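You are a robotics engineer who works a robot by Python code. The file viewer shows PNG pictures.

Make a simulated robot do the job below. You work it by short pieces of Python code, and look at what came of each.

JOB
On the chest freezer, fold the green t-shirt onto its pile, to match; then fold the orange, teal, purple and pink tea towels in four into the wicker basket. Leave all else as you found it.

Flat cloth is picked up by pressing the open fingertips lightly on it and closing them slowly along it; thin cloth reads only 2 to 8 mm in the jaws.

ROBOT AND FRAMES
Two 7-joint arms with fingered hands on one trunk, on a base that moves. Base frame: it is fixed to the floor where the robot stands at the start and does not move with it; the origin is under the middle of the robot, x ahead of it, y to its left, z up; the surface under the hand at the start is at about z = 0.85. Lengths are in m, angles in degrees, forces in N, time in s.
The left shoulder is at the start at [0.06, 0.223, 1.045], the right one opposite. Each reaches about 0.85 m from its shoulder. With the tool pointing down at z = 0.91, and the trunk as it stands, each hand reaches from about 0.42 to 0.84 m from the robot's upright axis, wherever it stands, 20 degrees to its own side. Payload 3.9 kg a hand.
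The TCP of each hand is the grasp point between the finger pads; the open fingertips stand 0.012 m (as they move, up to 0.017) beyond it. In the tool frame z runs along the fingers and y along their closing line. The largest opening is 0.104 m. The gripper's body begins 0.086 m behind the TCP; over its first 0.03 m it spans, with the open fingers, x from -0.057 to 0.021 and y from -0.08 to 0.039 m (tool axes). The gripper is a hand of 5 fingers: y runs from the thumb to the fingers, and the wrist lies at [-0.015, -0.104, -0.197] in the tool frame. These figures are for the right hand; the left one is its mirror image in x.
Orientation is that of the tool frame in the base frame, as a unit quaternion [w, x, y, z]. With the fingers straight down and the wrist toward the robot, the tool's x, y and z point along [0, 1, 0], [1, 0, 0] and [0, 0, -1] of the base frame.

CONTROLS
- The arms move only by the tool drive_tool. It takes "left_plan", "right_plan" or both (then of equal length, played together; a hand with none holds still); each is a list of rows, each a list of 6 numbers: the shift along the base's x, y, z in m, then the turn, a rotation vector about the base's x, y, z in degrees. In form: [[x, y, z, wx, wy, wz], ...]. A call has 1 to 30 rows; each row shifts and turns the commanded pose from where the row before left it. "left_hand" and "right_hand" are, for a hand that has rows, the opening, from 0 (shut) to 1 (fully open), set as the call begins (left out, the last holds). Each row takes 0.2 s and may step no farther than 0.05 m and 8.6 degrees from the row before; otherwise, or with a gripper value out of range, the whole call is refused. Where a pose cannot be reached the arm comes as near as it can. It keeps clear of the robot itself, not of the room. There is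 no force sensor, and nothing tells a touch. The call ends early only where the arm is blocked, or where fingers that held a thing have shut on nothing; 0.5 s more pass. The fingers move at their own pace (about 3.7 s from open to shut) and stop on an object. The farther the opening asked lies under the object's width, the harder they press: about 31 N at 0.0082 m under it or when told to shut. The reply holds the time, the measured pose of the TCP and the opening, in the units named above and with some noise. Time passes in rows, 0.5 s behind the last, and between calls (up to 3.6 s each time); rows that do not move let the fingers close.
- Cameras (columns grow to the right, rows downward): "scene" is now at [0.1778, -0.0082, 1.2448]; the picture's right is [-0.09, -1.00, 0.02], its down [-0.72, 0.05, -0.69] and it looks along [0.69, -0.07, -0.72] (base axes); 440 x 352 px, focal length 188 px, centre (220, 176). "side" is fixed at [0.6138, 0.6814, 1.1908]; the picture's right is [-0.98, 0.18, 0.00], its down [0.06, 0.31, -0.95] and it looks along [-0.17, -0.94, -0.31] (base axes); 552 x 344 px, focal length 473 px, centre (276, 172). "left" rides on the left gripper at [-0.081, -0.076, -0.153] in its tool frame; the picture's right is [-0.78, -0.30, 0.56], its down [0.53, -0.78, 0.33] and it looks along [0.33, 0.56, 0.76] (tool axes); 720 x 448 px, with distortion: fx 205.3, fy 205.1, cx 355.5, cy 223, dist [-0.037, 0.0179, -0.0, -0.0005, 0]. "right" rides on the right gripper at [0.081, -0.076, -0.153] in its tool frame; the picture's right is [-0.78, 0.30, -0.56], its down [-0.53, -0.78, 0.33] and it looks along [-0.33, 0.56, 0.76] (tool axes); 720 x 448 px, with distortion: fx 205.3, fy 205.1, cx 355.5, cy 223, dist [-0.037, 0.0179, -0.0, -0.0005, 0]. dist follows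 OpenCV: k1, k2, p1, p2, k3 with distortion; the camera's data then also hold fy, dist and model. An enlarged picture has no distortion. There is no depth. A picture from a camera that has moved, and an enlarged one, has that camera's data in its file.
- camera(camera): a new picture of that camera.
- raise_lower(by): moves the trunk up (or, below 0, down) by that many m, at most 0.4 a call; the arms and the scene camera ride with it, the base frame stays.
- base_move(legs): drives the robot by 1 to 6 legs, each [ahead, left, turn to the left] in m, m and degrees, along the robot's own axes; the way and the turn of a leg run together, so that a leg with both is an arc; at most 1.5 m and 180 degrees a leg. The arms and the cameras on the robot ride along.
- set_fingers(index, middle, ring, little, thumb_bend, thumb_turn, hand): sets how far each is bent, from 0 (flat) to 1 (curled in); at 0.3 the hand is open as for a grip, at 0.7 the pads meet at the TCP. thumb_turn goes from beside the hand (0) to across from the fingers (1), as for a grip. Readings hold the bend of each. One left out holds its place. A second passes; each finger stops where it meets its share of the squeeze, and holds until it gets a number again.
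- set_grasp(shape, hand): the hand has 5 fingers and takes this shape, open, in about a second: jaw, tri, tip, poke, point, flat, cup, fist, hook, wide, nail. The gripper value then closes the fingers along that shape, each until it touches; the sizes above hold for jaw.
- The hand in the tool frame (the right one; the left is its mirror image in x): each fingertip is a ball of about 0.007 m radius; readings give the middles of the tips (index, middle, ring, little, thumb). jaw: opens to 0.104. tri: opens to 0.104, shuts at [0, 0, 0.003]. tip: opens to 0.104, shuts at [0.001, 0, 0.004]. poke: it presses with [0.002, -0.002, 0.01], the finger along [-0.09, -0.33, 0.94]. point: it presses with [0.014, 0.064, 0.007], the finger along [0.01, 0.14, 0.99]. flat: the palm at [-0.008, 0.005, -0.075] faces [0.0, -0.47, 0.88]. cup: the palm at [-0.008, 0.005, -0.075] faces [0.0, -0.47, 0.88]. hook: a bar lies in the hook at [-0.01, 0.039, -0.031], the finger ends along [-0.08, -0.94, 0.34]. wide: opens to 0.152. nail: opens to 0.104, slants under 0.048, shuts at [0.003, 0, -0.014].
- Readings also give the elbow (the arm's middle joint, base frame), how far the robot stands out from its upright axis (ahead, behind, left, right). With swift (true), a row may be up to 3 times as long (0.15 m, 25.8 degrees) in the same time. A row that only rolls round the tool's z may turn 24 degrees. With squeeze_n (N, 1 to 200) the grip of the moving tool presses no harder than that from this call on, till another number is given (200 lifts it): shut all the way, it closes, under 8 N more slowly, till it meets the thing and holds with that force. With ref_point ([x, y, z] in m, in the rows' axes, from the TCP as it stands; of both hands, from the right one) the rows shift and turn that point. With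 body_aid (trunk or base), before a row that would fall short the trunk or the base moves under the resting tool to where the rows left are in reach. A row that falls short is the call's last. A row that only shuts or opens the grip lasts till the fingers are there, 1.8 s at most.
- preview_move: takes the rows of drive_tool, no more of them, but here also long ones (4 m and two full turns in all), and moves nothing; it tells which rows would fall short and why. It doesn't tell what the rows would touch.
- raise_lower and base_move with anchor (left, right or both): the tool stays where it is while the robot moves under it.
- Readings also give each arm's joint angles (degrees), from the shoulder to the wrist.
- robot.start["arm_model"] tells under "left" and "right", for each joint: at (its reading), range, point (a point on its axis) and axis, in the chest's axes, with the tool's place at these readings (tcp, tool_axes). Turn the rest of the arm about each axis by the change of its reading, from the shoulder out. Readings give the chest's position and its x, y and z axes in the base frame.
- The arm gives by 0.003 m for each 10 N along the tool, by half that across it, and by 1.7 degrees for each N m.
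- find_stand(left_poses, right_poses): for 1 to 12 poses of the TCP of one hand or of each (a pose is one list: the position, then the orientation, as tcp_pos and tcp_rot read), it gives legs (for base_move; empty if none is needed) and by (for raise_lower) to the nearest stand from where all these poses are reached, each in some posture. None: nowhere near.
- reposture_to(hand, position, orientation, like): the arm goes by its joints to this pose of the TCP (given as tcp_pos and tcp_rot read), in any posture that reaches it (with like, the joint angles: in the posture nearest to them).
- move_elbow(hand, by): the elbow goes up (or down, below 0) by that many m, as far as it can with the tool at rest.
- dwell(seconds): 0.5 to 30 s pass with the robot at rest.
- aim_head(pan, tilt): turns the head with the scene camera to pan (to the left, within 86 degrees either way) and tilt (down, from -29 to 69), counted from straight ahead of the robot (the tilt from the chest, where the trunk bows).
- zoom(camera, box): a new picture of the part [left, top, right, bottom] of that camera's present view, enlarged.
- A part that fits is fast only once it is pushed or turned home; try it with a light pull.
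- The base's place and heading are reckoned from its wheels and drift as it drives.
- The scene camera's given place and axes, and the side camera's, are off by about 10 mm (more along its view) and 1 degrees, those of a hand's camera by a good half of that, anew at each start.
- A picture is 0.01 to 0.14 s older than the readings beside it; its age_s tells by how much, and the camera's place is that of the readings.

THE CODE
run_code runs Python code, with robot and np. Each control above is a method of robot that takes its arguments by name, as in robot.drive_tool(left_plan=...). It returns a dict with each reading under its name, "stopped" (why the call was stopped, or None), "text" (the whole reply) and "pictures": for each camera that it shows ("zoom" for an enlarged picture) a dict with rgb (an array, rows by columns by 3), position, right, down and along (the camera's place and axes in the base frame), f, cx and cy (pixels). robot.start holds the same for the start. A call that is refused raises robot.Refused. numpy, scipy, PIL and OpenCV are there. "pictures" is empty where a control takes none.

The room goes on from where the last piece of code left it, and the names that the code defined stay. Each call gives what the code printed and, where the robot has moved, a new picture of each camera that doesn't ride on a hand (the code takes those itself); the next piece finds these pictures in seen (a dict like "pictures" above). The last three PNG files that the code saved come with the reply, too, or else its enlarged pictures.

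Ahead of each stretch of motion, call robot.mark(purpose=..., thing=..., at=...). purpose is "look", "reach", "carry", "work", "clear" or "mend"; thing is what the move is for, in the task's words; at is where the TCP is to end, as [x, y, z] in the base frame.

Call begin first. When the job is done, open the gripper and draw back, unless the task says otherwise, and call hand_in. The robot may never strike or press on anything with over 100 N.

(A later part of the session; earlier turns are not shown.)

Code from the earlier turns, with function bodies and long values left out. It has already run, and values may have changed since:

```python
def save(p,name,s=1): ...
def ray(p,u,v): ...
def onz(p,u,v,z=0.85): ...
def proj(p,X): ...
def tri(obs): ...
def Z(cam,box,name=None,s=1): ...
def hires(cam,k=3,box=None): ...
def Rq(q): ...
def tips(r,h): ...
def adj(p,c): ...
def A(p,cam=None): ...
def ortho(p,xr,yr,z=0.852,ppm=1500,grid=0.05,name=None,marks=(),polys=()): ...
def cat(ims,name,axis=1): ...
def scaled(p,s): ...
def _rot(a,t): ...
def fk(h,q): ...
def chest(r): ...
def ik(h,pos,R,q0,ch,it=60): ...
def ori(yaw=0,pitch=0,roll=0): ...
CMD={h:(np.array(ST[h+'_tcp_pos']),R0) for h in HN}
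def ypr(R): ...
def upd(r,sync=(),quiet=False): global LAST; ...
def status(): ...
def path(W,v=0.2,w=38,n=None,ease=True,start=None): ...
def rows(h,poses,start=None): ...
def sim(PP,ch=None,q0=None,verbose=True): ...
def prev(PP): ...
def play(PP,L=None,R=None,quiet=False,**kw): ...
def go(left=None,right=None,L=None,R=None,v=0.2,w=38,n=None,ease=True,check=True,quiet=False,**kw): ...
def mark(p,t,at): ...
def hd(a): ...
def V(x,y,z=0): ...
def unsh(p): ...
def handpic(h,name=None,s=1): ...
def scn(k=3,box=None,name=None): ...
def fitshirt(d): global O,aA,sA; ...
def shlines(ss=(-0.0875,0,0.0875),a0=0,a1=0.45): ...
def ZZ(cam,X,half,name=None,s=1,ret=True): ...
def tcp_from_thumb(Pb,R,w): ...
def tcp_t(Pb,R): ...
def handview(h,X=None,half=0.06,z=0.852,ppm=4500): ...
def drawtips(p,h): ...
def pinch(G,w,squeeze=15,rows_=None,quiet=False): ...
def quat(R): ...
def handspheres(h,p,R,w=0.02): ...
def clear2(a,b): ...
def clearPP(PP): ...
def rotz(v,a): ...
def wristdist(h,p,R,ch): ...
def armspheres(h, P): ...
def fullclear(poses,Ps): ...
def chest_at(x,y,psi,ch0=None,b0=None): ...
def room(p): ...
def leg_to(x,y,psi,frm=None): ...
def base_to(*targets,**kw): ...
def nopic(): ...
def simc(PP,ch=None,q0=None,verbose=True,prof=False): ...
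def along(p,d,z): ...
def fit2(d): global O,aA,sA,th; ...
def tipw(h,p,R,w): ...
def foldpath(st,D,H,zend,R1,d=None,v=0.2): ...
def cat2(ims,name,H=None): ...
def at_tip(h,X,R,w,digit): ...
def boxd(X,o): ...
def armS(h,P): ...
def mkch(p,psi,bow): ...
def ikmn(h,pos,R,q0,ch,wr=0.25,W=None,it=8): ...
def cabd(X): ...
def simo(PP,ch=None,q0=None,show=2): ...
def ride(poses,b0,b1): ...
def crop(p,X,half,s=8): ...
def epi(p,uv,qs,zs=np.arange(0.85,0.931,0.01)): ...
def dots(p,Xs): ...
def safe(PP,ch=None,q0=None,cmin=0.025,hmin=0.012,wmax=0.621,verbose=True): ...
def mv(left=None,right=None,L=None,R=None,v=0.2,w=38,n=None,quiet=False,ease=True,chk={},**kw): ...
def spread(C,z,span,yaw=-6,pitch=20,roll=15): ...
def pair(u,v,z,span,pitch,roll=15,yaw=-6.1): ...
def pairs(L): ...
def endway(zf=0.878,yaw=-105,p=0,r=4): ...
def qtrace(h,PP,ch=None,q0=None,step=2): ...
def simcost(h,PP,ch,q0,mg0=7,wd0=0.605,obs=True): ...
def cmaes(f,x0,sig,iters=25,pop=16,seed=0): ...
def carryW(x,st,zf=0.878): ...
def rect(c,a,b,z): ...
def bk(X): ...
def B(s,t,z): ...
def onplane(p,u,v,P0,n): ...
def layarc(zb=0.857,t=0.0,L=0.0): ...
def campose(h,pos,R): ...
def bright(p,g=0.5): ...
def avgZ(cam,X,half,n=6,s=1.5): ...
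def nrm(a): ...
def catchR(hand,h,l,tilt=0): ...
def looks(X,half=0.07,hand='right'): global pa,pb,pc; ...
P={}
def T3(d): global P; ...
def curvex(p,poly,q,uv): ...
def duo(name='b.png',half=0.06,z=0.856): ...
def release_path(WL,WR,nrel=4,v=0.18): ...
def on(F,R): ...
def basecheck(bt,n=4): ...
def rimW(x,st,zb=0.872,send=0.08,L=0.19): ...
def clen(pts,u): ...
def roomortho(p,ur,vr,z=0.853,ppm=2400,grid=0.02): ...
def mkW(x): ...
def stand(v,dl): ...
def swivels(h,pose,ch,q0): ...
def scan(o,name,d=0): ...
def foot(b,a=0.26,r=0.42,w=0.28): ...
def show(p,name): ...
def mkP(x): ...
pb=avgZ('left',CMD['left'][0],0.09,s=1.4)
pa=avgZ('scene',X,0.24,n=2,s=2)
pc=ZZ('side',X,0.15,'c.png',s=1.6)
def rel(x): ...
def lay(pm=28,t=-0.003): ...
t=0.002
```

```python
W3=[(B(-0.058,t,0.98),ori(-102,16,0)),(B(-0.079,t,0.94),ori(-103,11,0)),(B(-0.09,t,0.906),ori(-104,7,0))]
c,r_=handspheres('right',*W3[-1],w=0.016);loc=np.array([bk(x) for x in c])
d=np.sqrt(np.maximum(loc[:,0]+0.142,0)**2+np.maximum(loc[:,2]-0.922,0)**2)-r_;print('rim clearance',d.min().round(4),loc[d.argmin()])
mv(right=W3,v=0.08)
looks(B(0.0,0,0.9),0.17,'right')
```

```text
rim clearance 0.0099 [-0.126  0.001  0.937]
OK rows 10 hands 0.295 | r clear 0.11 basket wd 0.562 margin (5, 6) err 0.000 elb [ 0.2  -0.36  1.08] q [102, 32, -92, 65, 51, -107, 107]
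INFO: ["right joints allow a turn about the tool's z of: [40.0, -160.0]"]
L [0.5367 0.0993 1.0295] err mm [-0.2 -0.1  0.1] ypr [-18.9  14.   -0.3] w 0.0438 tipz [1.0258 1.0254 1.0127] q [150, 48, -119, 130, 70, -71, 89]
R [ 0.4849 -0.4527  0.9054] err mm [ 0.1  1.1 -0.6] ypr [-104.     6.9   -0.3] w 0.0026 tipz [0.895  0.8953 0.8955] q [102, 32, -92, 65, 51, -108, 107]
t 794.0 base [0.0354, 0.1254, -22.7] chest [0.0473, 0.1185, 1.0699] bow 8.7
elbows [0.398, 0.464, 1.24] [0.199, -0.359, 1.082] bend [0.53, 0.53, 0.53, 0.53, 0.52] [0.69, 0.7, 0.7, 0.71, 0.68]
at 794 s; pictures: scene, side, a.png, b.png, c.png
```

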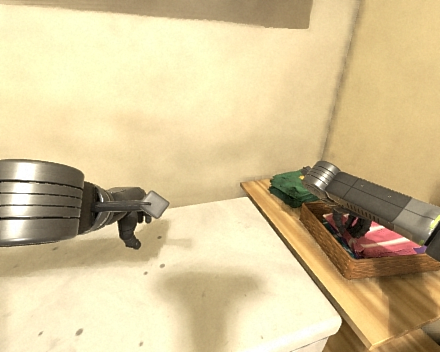

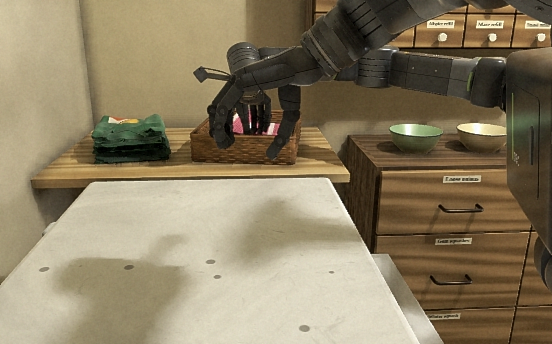

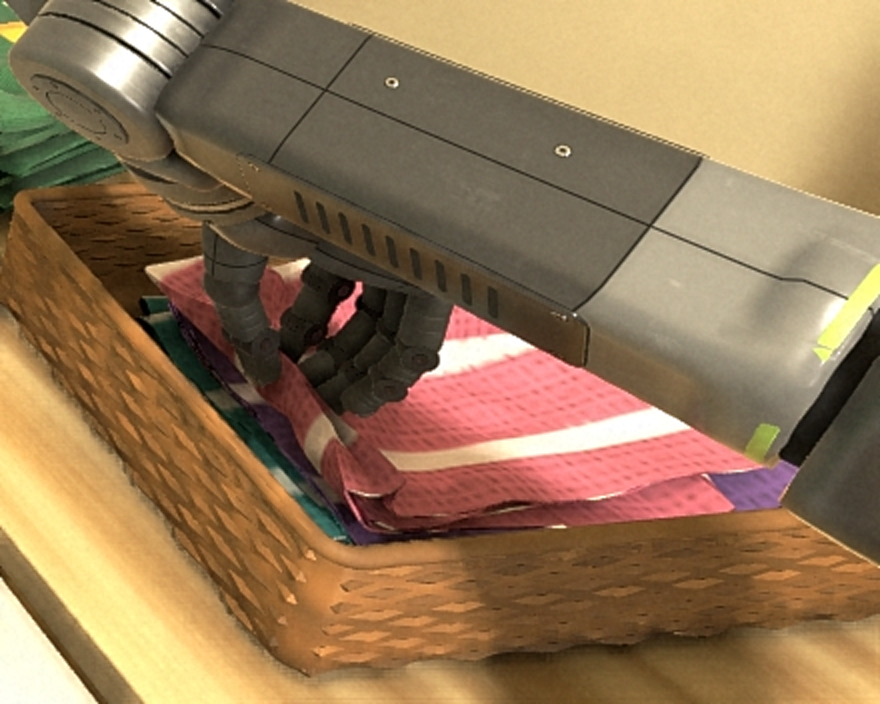

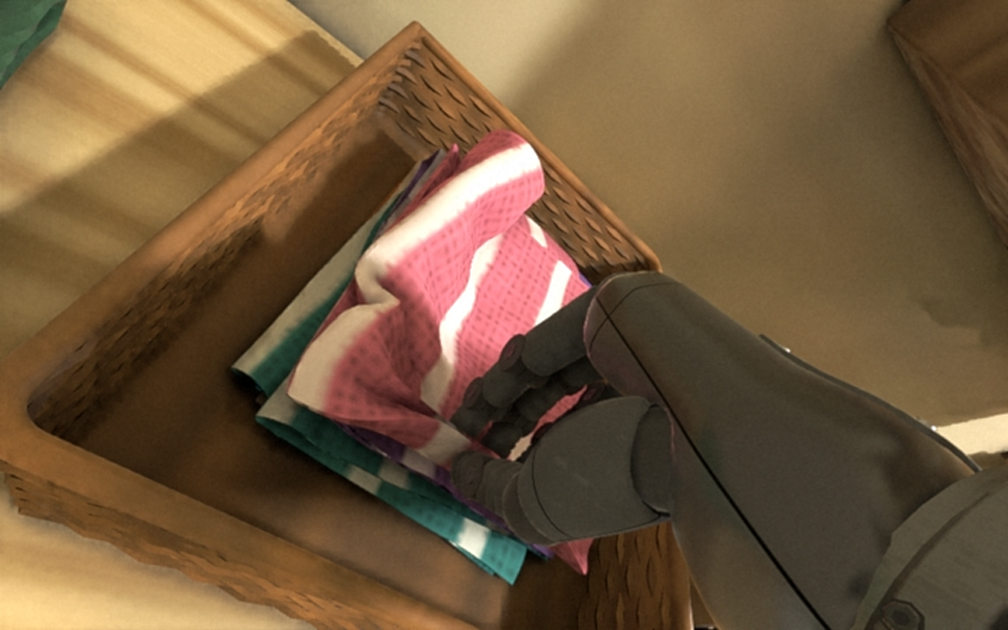

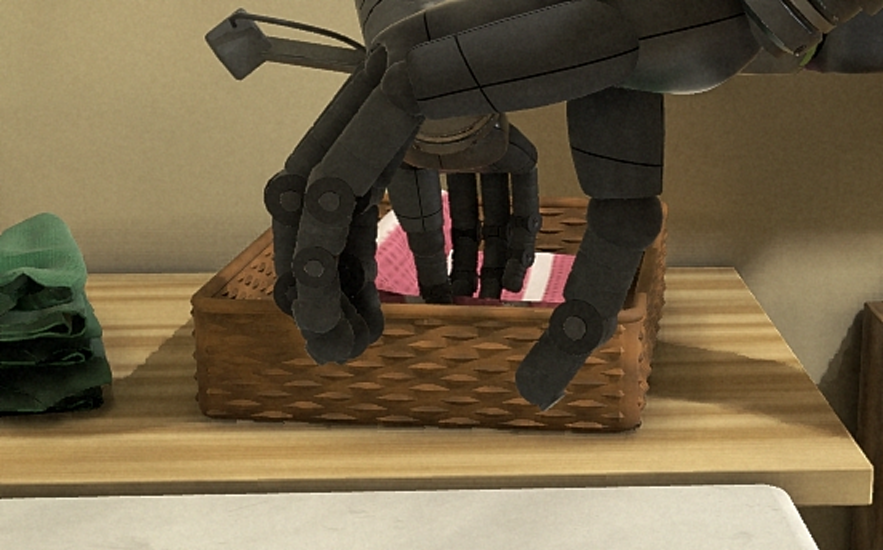

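```python
Wr=[(B(-0.099,t,0.916),ori(-103,7,0)),(B(-0.107,t,0.931),ori(-100,6,1)),(B(-0.10,t,0.96),ori(-95,4,2)),(B(-0.02,-0.03,1.0),ori(-95,3,2))]
PP=path({'right':Wr},v=0.08);PP['right']=[CMD['right']]*3+PP['right']
assert safe(PP)
mark('clear','pink tea towel',Wr[-1][0])
play(PP,R=0.16)
looks(B(0.0,0,0.9),0.15,'right')
```

```text
OK rows 14 hands 0.284 | r clear 0.109 basket wd 0.553 margin (6, 6) err 0.000 elb [ 0.13 -0.4   1.12] q [111, 46, -88, 72, 54, -104, 89]
INFO: ["right joints allow a turn about the tool's z of: [50.0, -140.0]"]
L [0.5368 0.0989 1.0291] err mm [-0.1 -0.5 -0.3] ypr [-18.9  14.   -0.3] w 0.0438 tipz [1.0254 1.025  1.0123] q [150, 48, -119, 130, 70, -71, 89]
R [ 0.4354 -0.5115  0.9988] err mm [ 0.   1.3 -1.2] ypr [-95.    2.8   1.8] w 0.0177 tipz [0.988  0.9882 0.9877] q [112, 46, -90, 72, 55, -104, 90]
t 798.0 base [0.0354, 0.1254, -22.7] chest [0.0469, 0.1183, 1.0702] bow 8.6
at 798 s; pictures: scene, side, a.png, b.png, c.png
```

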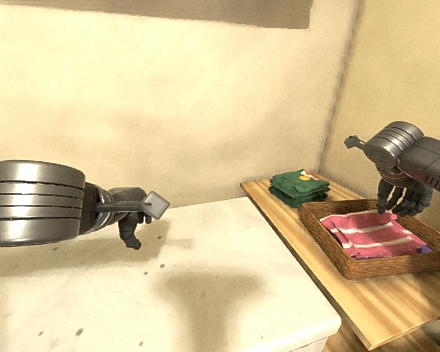

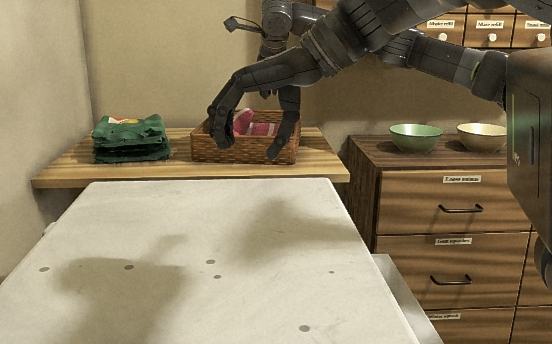

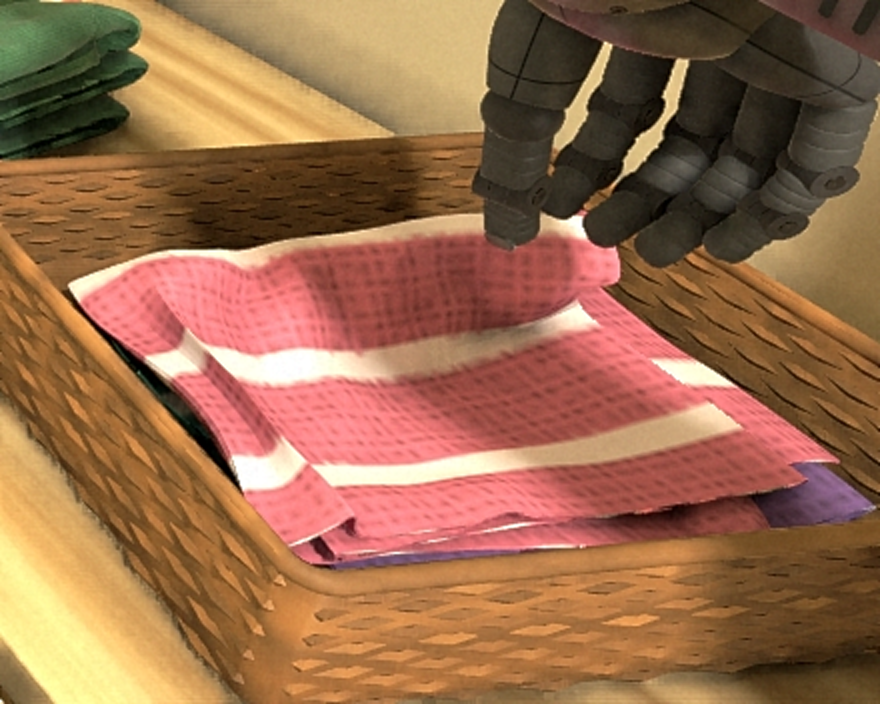

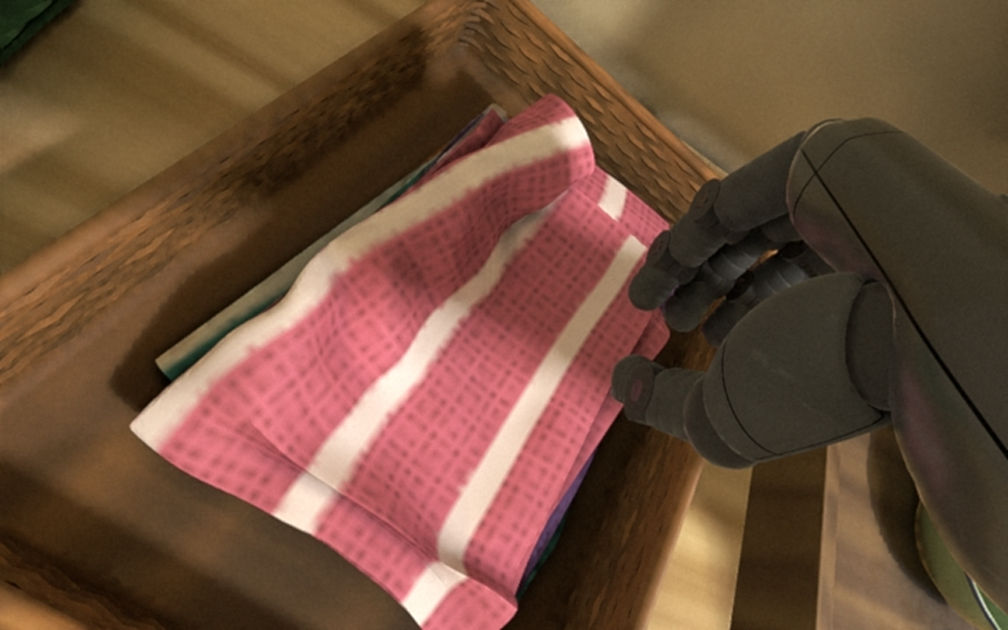

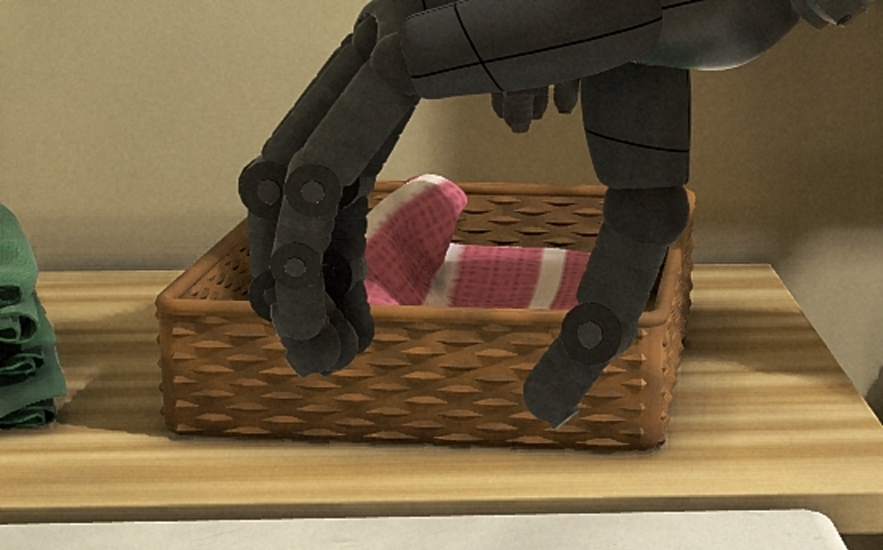

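```python
pa=avgZ('scene',B(0,0,0.9),0.15,n=3,s=2);pb2_=avgZ('right',B(0,0,0.9),0.15,n=3,s=1.4);pb=pb2_
T3({'L4 s1 tail a':[(pa,742,428),(pb,646,248)],'L4 s1 tail b':[(pa,709,403),(pb,630,236)],'L4 s2 tail':[(pa,600,323),(pb,562,198)],'L3 s2 tail':[(pa,698,360),(pb,609,177)],'L3 s2 tail b':[(pa,735,386),(pb,627,190)],
'pleat s1':[(pa,300,460),(pb,466,575)],'pleat s2':[(pa,195,340),(pb,308,473)],'crease +t':[(pa,68,287),(pb,130,428)],'crease s2':[(pa,146,357),(pb,275,516)],'pleat -t':[(pa,352,517),(pb,517,605)],
'cone tip':[(pa,619,265),(pb,593,165),(pc,467,200)],'cone white':[(pb,580,125),(pc,432,176)],'L4 corner':[(pa,806,482),(pb,668,338)]})
for k in P: print(k,bk(P[k]))
S1=[(315,465),(400,455),(500,444),(580,432),(650,412),(709,403)]
for uv in [(440,535),(470,460),(505,400),(540,350),(585,295)]: X_,e=curvex(pa,S1,pb,uv);print('stripe1',bk(X_),round(e,1))
S2=[(245,386),(300,382),(380,374),(450,362),(520,345),(600,323)]
for uv in [(350,475),(395,400),(440,335),(480,285),(525,235)]: X_,e=curvex(pa,S2,pb,uv);print('stripe2',bk(X_),round(e,1))
WE=[(245,268),(300,253),(380,240),(470,232),(560,235)]
for uv in [(340,275),(400,240),(460,195),(520,163)]: X_,e=curvex(pa,WE,pb,uv);print('white',bk(X_),round(e,1))
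```

```text
L4 s1 tail a [ 0.39  -0.619  0.894] [[2.8, -0.6], [-1.3, 0.7]]
L4 s1 tail b [ 0.403 -0.62   0.895] [[1.6, -0.4], [-0.8, 0.4]]
L4 s2 tail [ 0.449 -0.622  0.899] [[-9.4, 1.6], [5.3, -2.3]]
L3 s2 tail [ 0.424 -0.659  0.888] [[1.5, -0.4], [-0.7, 0.4]]
L3 s2 tail b [ 0.409 -0.658  0.887] [[2.8, -0.7], [-1.3, 0.7]]
pleat s1 [ 0.438 -0.432  0.897] [[4.4, 0.7], [-3.6, 1.7]]
pleat s2 [ 0.506 -0.453  0.896] [[-4.4, -1.2], [5.0, -1.5]]
crease +t [ 0.568 -0.452  0.878] [[-0.1, -0.1], [0.2, -0.0]]
crease s2 [ 0.511 -0.436  0.886] [[1.2, 0.4], [-1.5, 0.5]]
pleat -t [ 0.412 -0.426  0.895] [[4.6, 0.6], [-3.3, 1.7]]
cone tip [ 0.445 -0.623  0.929] [[12.2, 10.9], [6.4, 9.0], [-18.2, -5.2]]
cone white [ 0.459 -0.641  0.935] [[11.2, 6.1], [-11.5, 2.1]]
L4 corner [ 0.362 -0.57   0.908] [[-31.5, 4.9], [14.1, -6.5]]
L4 s1 tail a [ 0.094 -0.046  0.894]
L4 s1 tail b [ 0.092 -0.033  0.895]
L4 s2 tail [0.082 0.012 0.899]
L3 s2 tail [ 0.124 -0.002  0.888]
L3 s2 tail b [ 0.127 -0.017  0.887]
pleat s1 [-0.098 -0.049  0.897]
pleat s2 [-0.096  0.023  0.896]
crease +t [-0.114  0.081  0.878]
crease s2 [-0.114  0.023  0.886]
pleat -t [-0.097 -0.075  0.895]
cone tip [0.084 0.008 0.929]
cone white [0.097 0.027 0.935]
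L4 corner [ 0.055 -0.086  0.908]
stripe1 [-0.089 -0.036  0.881] 23.8
stripe1 [-0.057 -0.031  0.874] 0.9
stripe1 [-0.025 -0.029  0.874] 0.4
stripe1 [ 0.007 -0.029  0.876] 0.5
stripe1 [ 0.047 -0.032  0.885] 0.6
stripe2 [-0.089  0.01   0.882] 28.4
stripe2 [-0.055  0.014  0.874] 0.6
stripe2 [-0.018  0.017  0.873] 0.9
stripe2 [0.015 0.017 0.876] 0.5
stripe2 [0.052 0.016 0.885] 1.0
white [-0.032  0.067  0.897] 0.4
white [-0.009  0.059  0.911] 0.3
white [0.023 0.053 0.919] 0.8
white [0.055 0.043 0.928] 0.9
at 798 s; pictures: 3083_zoom.png, 3085_zoom.png, 3087_zoom.png
```

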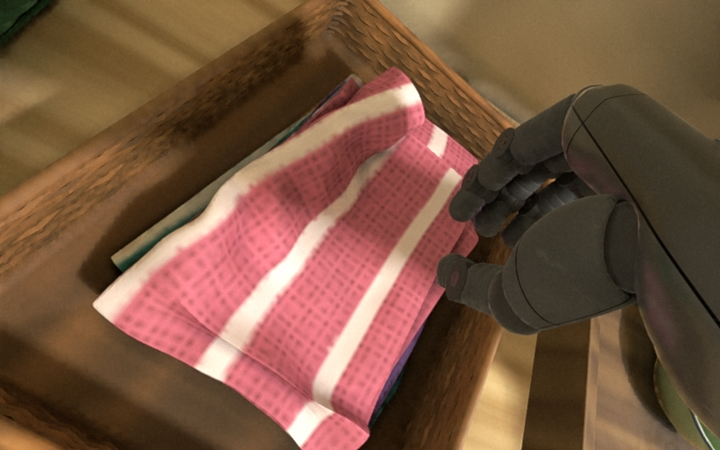

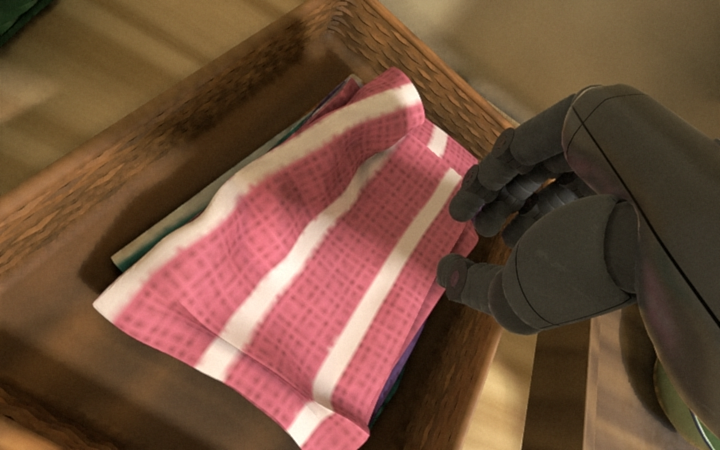

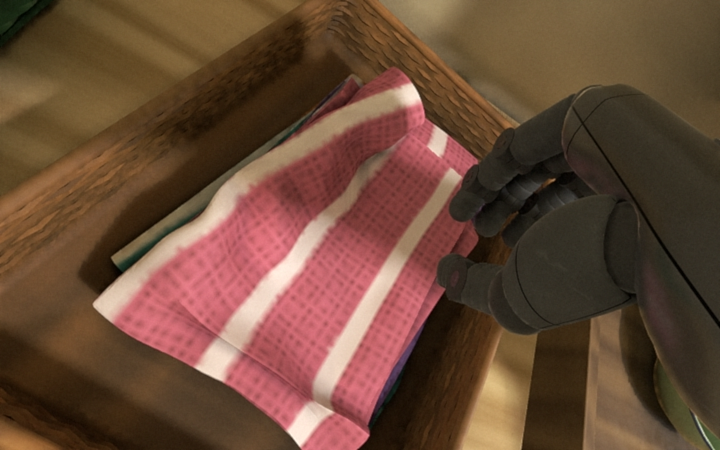

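```python
Rs=ori(-104,2,0)
Wd=[(B(0.006,-0.014,0.92),ori(-102,2,0)),(B(0.01,-0.014,0.8855),Rs)]
mark('mend','pink tea towel',B(0.038,-0.014,0.887))
mv(right=Wd,v=0.08)
a0=ZZ('right',B(0,0,0.89),0.13,'a.png',s=1.4)
mv(right=[(B(0.038,-0.014,0.888),Rs)],v=0.035)
pa=ZZ('scene',B(0,0,0.89),0.15,'b.png',s=2);pb=ZZ('right',B(0,0,0.89),0.13,'c.png',s=1.4)
```

```text
OK rows 9 hands 0.364 | r clear 0.101 basket wd 0.567 margin (11, 6) err 0.000 elb [ 0.16 -0.39  1.08] q [101, 42, -92, 59, 53, -96, 97]
INFO: ["right joints allow a turn about the tool's z of: [30.0, -130.0]"]
L [0.5367 0.0989 1.0293] err mm [-0.2 -0.5 -0.1] ypr [-18.9  14.   -0.3] w 0.0438 tipz [1.0256 1.0252 1.0125] q [149, 48, -119, 130, 70, -71, 89]
R [ 0.4431 -0.5449  0.8844] err mm [ 0.3  1.  -1.1] ypr [-103.8    2.    -0.3] w 0.0177 tipz [0.8732 0.874  0.8735] q [101, 42, -92, 60, 53, -96, 97]
t 800.1 base [0.0354, 0.1254, -22.7] chest [0.0465, 0.1184, 1.0716] bow 8.5
elbows [0.399, 0.463, 1.242] [0.154, -0.388, 1.076] bend [0.53, 0.53, 0.53, 0.53, 0.52] [0.64, 0.64, 0.63, 0.63, 0.64]
OK rows 6 hands 0.367 | r clear 0.102 basket wd 0.578 margin (19, 6) err 0.000 elb [ 0.15 -0.39  1.08] q [101, 42, -92, 55, 53, -93, 93]
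INFO: ["right joints allow a turn about the tool's z of: [30.0, -120.0]"]
L [0.5367 0.099  1.0295] err mm [-0.2 -0.4  0.1] ypr [-18.9  14.   -0.3] w 0.0438 tipz [1.0258 1.0254 1.0127] q [149, 48, -119, 130, 70, -71, 89]
R [ 0.4355 -0.5719  0.8872] err mm [ 0.1  1.  -0.8] ypr [-103.8    2.    -0.3] w 0.0165 tipz [0.876  0.8768 0.8763] q [101, 42, -91, 56, 52, -94, 92]
t 801.9 base [0.0354, 0.1254, -22.7] chest [0.0464, 0.1185, 1.0716] bow 8.5
elbows [0.399, 0.463, 1.242] [0.152, -0.39, 1.076] bend [0.53, 0.53, 0.53, 0.53, 0.52] [0.64, 0.64, 0.63, 0.63, 0.64]
at 802 s; pictures: scene, side, a.png, b.png, c.png
```

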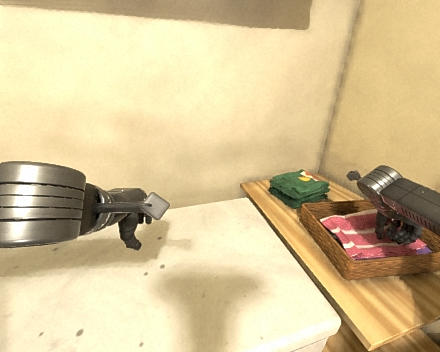

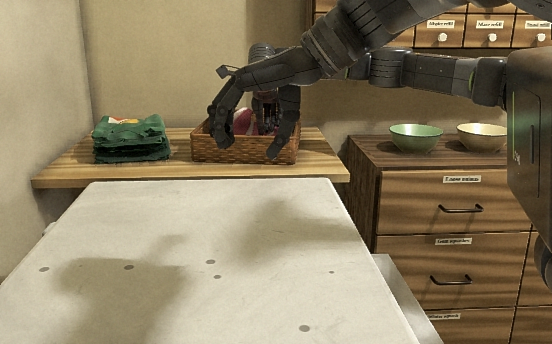

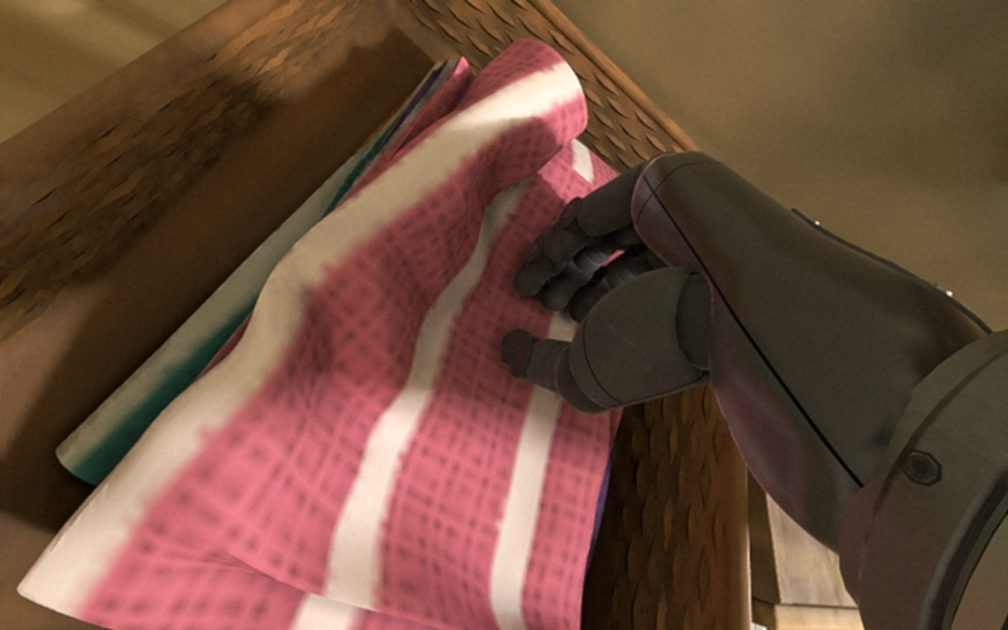

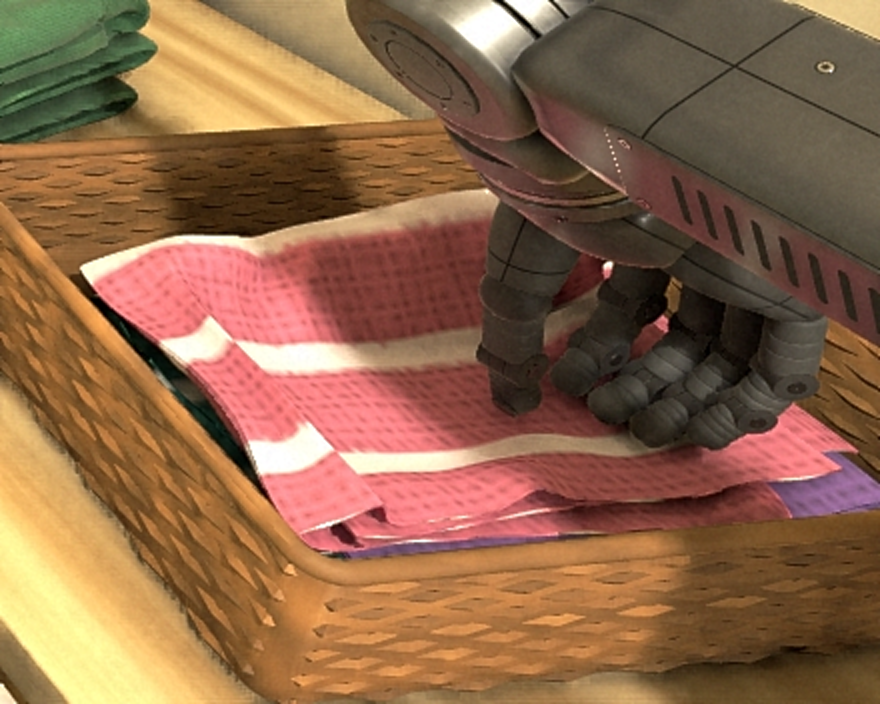

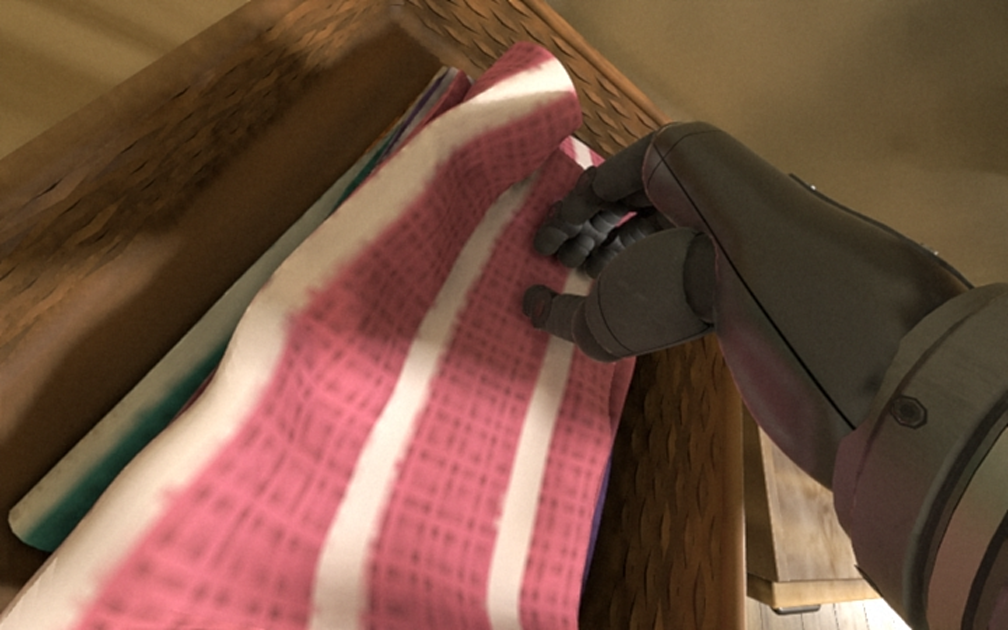

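```python
mv(right=[(B(0.039,-0.014,0.8815),Rs),(B(0.058,-0.014,0.8825),Rs)],v=0.03)
pa=ZZ('scene',B(0,0,0.89),0.15,'b.png',s=2);pb=ZZ('right',B(0.03,0,0.89),0.13,'c.png',s=1.4)
```

```text
OK rows 6 hands 0.368 | r clear 0.098 basket wd 0.586 margin (21, 6) err 0.000 elb [ 0.15 -0.39  1.07] q [100, 42, -91, 51, 52, -91, 90]
INFO: ["right joints allow a turn about the tool's z of: [20.0, -120.0]"]
L [0.5367 0.0993 1.0295] err mm [-0.2 -0.1  0.1] ypr [-18.9  14.   -0.3] w 0.0438 tipz [1.0258 1.0254 1.0127] q [149, 48, -119, 130, 70, -71, 89]
R [ 0.4304 -0.5903  0.8832] err mm [0.3 1.9 0.7] ypr [-103.7    2.    -0.3] w 0.0154 tipz [0.872  0.8724 0.8723] q [100, 42, -91, 52, 52, -91, 90]
t 803.8 base [0.0354, 0.1254, -22.7] chest [0.0462, 0.119, 1.0716] bow 8.5
elbows [0.399, 0.463, 1.242] [0.152, -0.39, 1.073] bend [0.53, 0.53, 0.53, 0.53, 0.52] [0.64, 0.64, 0.64, 0.63, 0.64]
at 805 s; pictures: scene, side, b.png, c.png
```

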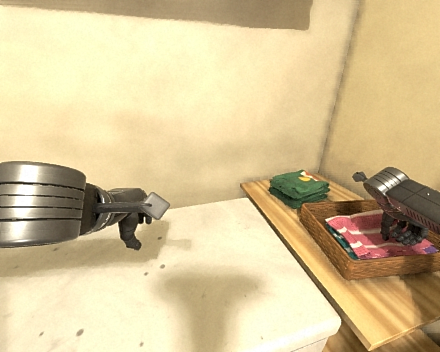

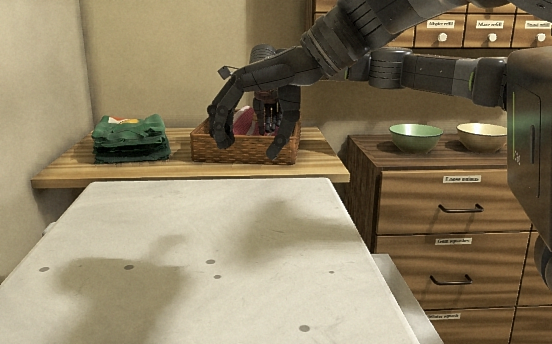

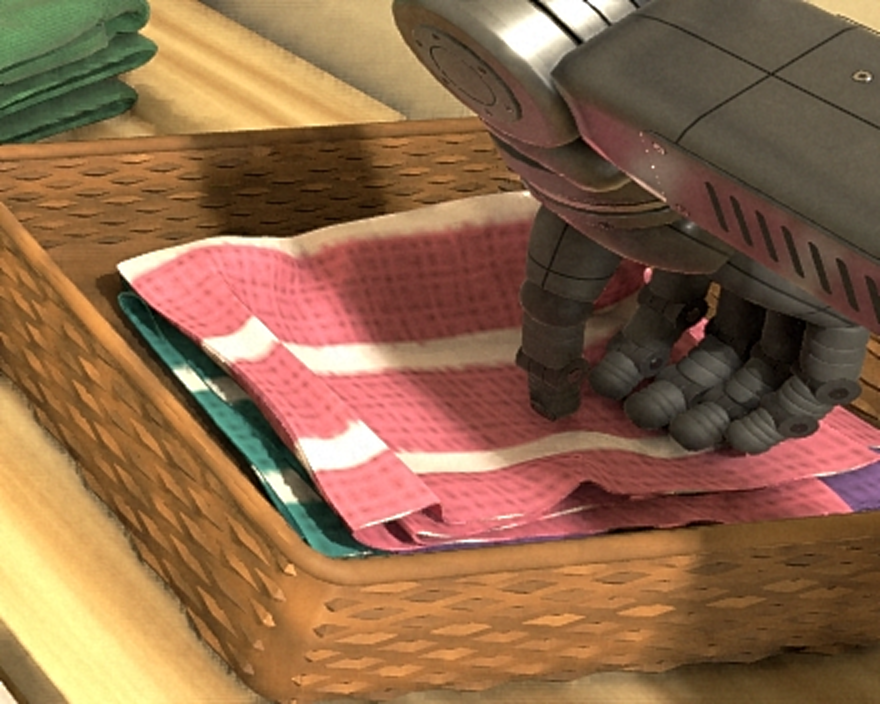

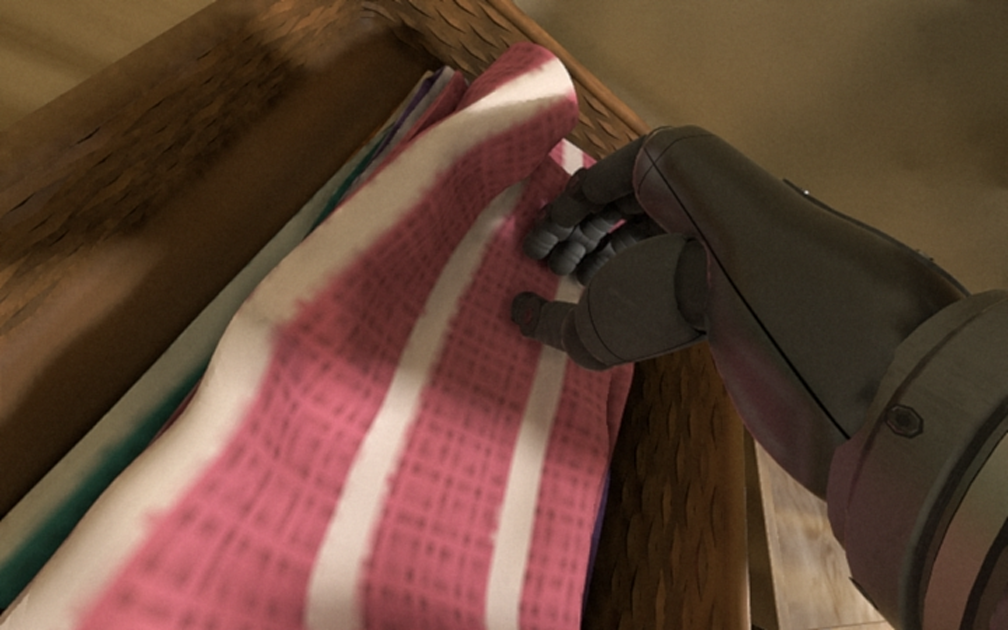

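```python
mv(right=[(B(0.041,-0.014,0.8815),Rs)],v=0.03,quiet=True)
mv(right=[(B(0.043,-0.016,0.90),Rs),(B(0.06,-0.02,0.912),Rs)],v=0.06)
pa=ZZ('scene',B(0.02,0,0.89),0.15,'b.png',s=2);pb=ZZ('right',B(0.03,0,0.89),0.13,'c.png',s=1.4);pc=ZZ('side',B(0.03,0,0.9),0.12,'a.png',s=1.6)
```

```text
OK rows 4 hands 0.368 | r clear 0.097 basket wd 0.585 margin (22, 6) err 0.000 elb [ 0.15 -0.39  1.07] q [100, 42, -91, 54, 52, -93, 92]
INFO: ["right joints allow a turn about the tool's z of: [30.0, -120.0]"]
OK rows 5 hands 0.368 | r clear 0.102 basket wd 0.583 margin (20, 6) err 0.000 elb [ 0.15 -0.39  1.08] q [103, 43, -90, 52, 52, -94, 88]
INFO: ["right joints allow a turn about the tool's z of: [20.0, -120.0]"]
L [0.5366 0.0987 1.0297] err mm [-0.3 -0.7  0.3] ypr [-18.9  14.   -0.3] w 0.0438 tipz [1.026  1.0256 1.0129] q [150, 48, -119, 130, 70, -71, 89]
R [ 0.4229 -0.5921  0.9112] err mm [-0.9  0.4 -0.8] ypr [-103.8    1.9   -0.3] w 0.0171 tipz [0.9005 0.9004 0.9003] q [104, 44, -92, 54, 53, -94, 88]
t 809.0 base [0.0354, 0.1254, -22.7] chest [0.0464, 0.1182, 1.0712] bow 8.6
elbows [0.398, 0.464, 1.241] [0.144, -0.393, 1.088] bend [0.53, 0.53, 0.53, 0.53, 0.52] [0.64, 0.64, 0.64, 0.63, 0.63]
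at 809 s; pictures: scene, side, b.png, c.png, a.png
```

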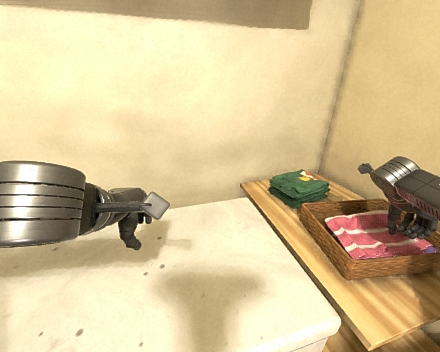

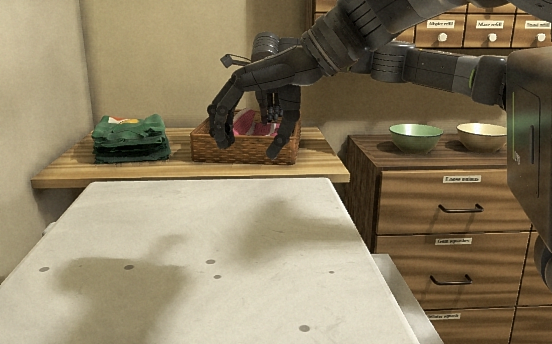

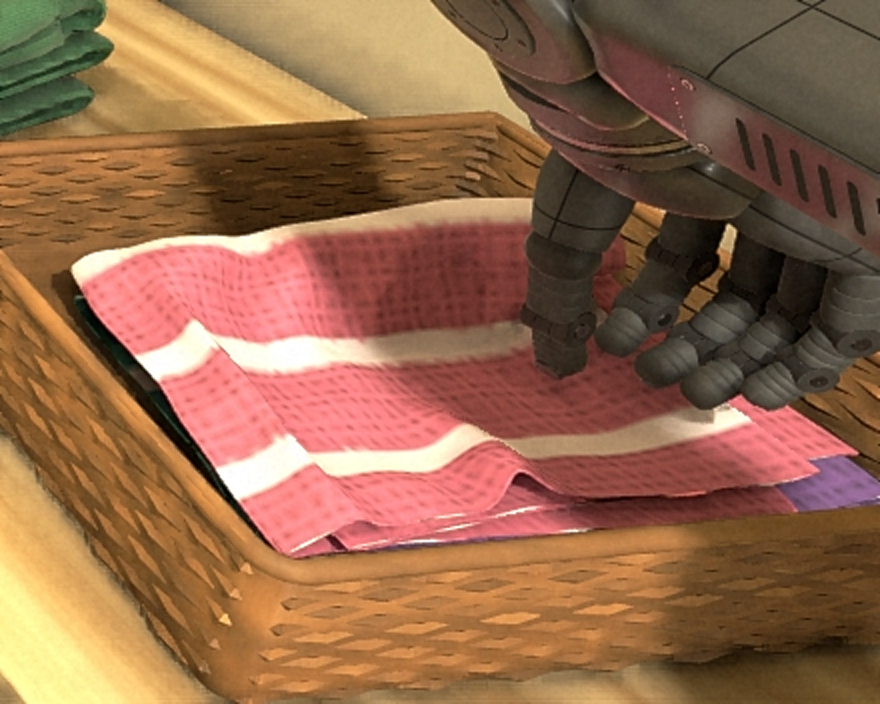

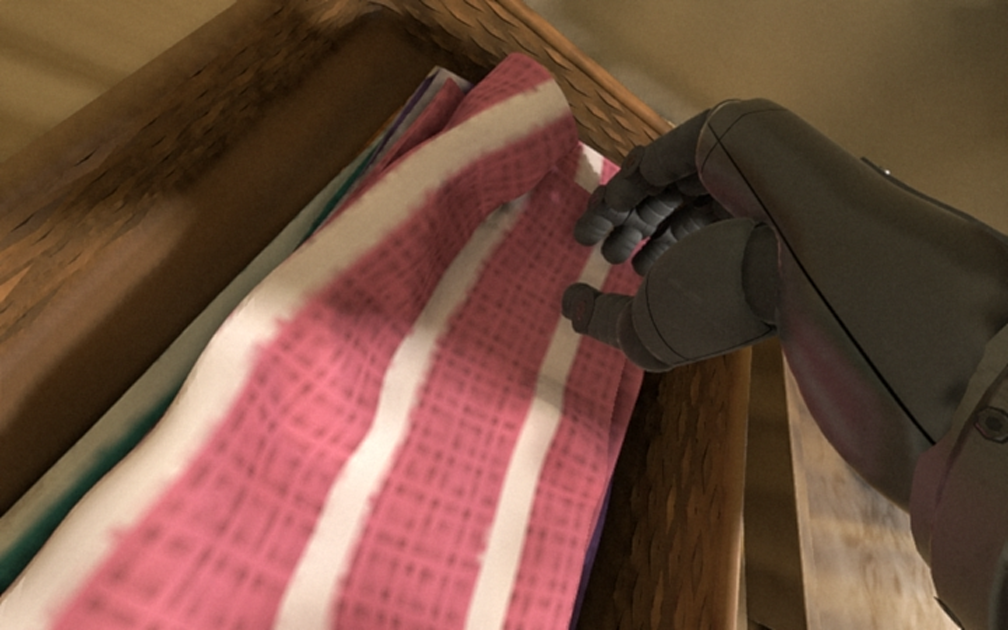

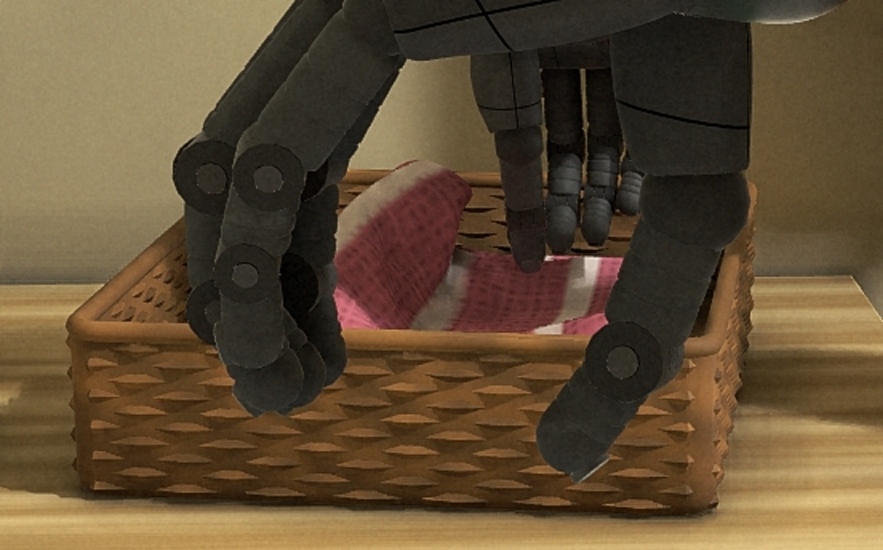

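```python
Wk=[(B(0.063,0.02,0.914),ori(-104,2,4)),(B(0.064,0.052,0.917),ori(-104,2,9)),(B(0.064,0.08,0.919),ori(-104,2,13))]
mark('mend','pink tea towel',Wk[-1][0])
mv(right=Wk,v=0.06)
pa=ZZ('scene',B(0.02,0,0.89),0.15,'b.png',s=2);pb=ZZ('right',B(0.03,0.04,0.89),0.13,'c.png',s=1.4);pc=ZZ('side',B(0.03,0,0.9),0.12,'a.png',s=1.6)
```

```text
NOT OK rows 10 hands 0.318 | r clear 0.112 cab wd 0.636 margin (1, 4) err 0.050 elb [ 0.25 -0.31  1.09] q [102, 21, -88, 15, 53, -71, 80]
Traceback (most recent call last):
  File "code377", line 3, in <module>
    mv(right=Wk,v=0.06)
    ~~^^^^^^^^^^^^^^^^^
  File "code154", line 19, in mv
    if not safe(PP,**chk): raise RuntimeError('unsafe')
                           ^^^^^^^^^^^^^^^^^^^^^^^^^^^^
RuntimeError: unsafe
at 809 s; pictures: none, as the robot has not moved
```

```python
Wk=[(B(0.064,0.02,0.914),ori(-97,3,5)),(B(0.066,0.052,0.917),ori(-88,5,10)),(B(0.066,0.08,0.92),ori(-80,7,14))]
mv(right=Wk,v=0.06)
pa=ZZ('scene',B(0.02,0,0.89),0.15,'b.png',s=2);pb=ZZ('right',B(0.03,0.04,0.89),0.13,'c.png',s=1.4);pc=ZZ('side',B(0.03,0,0.9),0.12,'a.png',s=1.6)
```

```text
OK rows 10 hands 0.365 | r clear 0.098 cab wd 0.601 margin (23, 6) err 0.000 elb [ 0.16 -0.39  1.08] q [100, 41, -88, 43, 54, -62, 71]
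INFO: ["right joints allow a turn about the tool's z of: [20.0, -70.0]"]
L [0.5366 0.0988 1.0296] err mm [-0.3 -0.6  0.2] ypr [-18.9  14.   -0.3] w 0.0438 tipz [1.0259 1.0255 1.0128] q [150, 48, -119, 130, 70, -71, 89]
R [ 0.5182 -0.6246  0.9192] err mm [-0.4  0.3 -0.8] ypr [-80.2   6.8  13.9] w 0.0171 tipz [0.9114 0.9072 0.9072] q [100, 41, -86, 44, 52, -63, 71]
t 811.4 base [0.0354, 0.1254, -22.7] chest [0.0466, 0.1182, 1.0712] bow 8.6
elbows [0.398, 0.464, 1.241] [0.158, -0.386, 1.073] bend [0.53, 0.53, 0.53, 0.53, 0.52] [0.64, 0.64, 0.64, 0.63, 0.63]
at 811 s; pictures: scene, side, b.png, c.png, a.png
```

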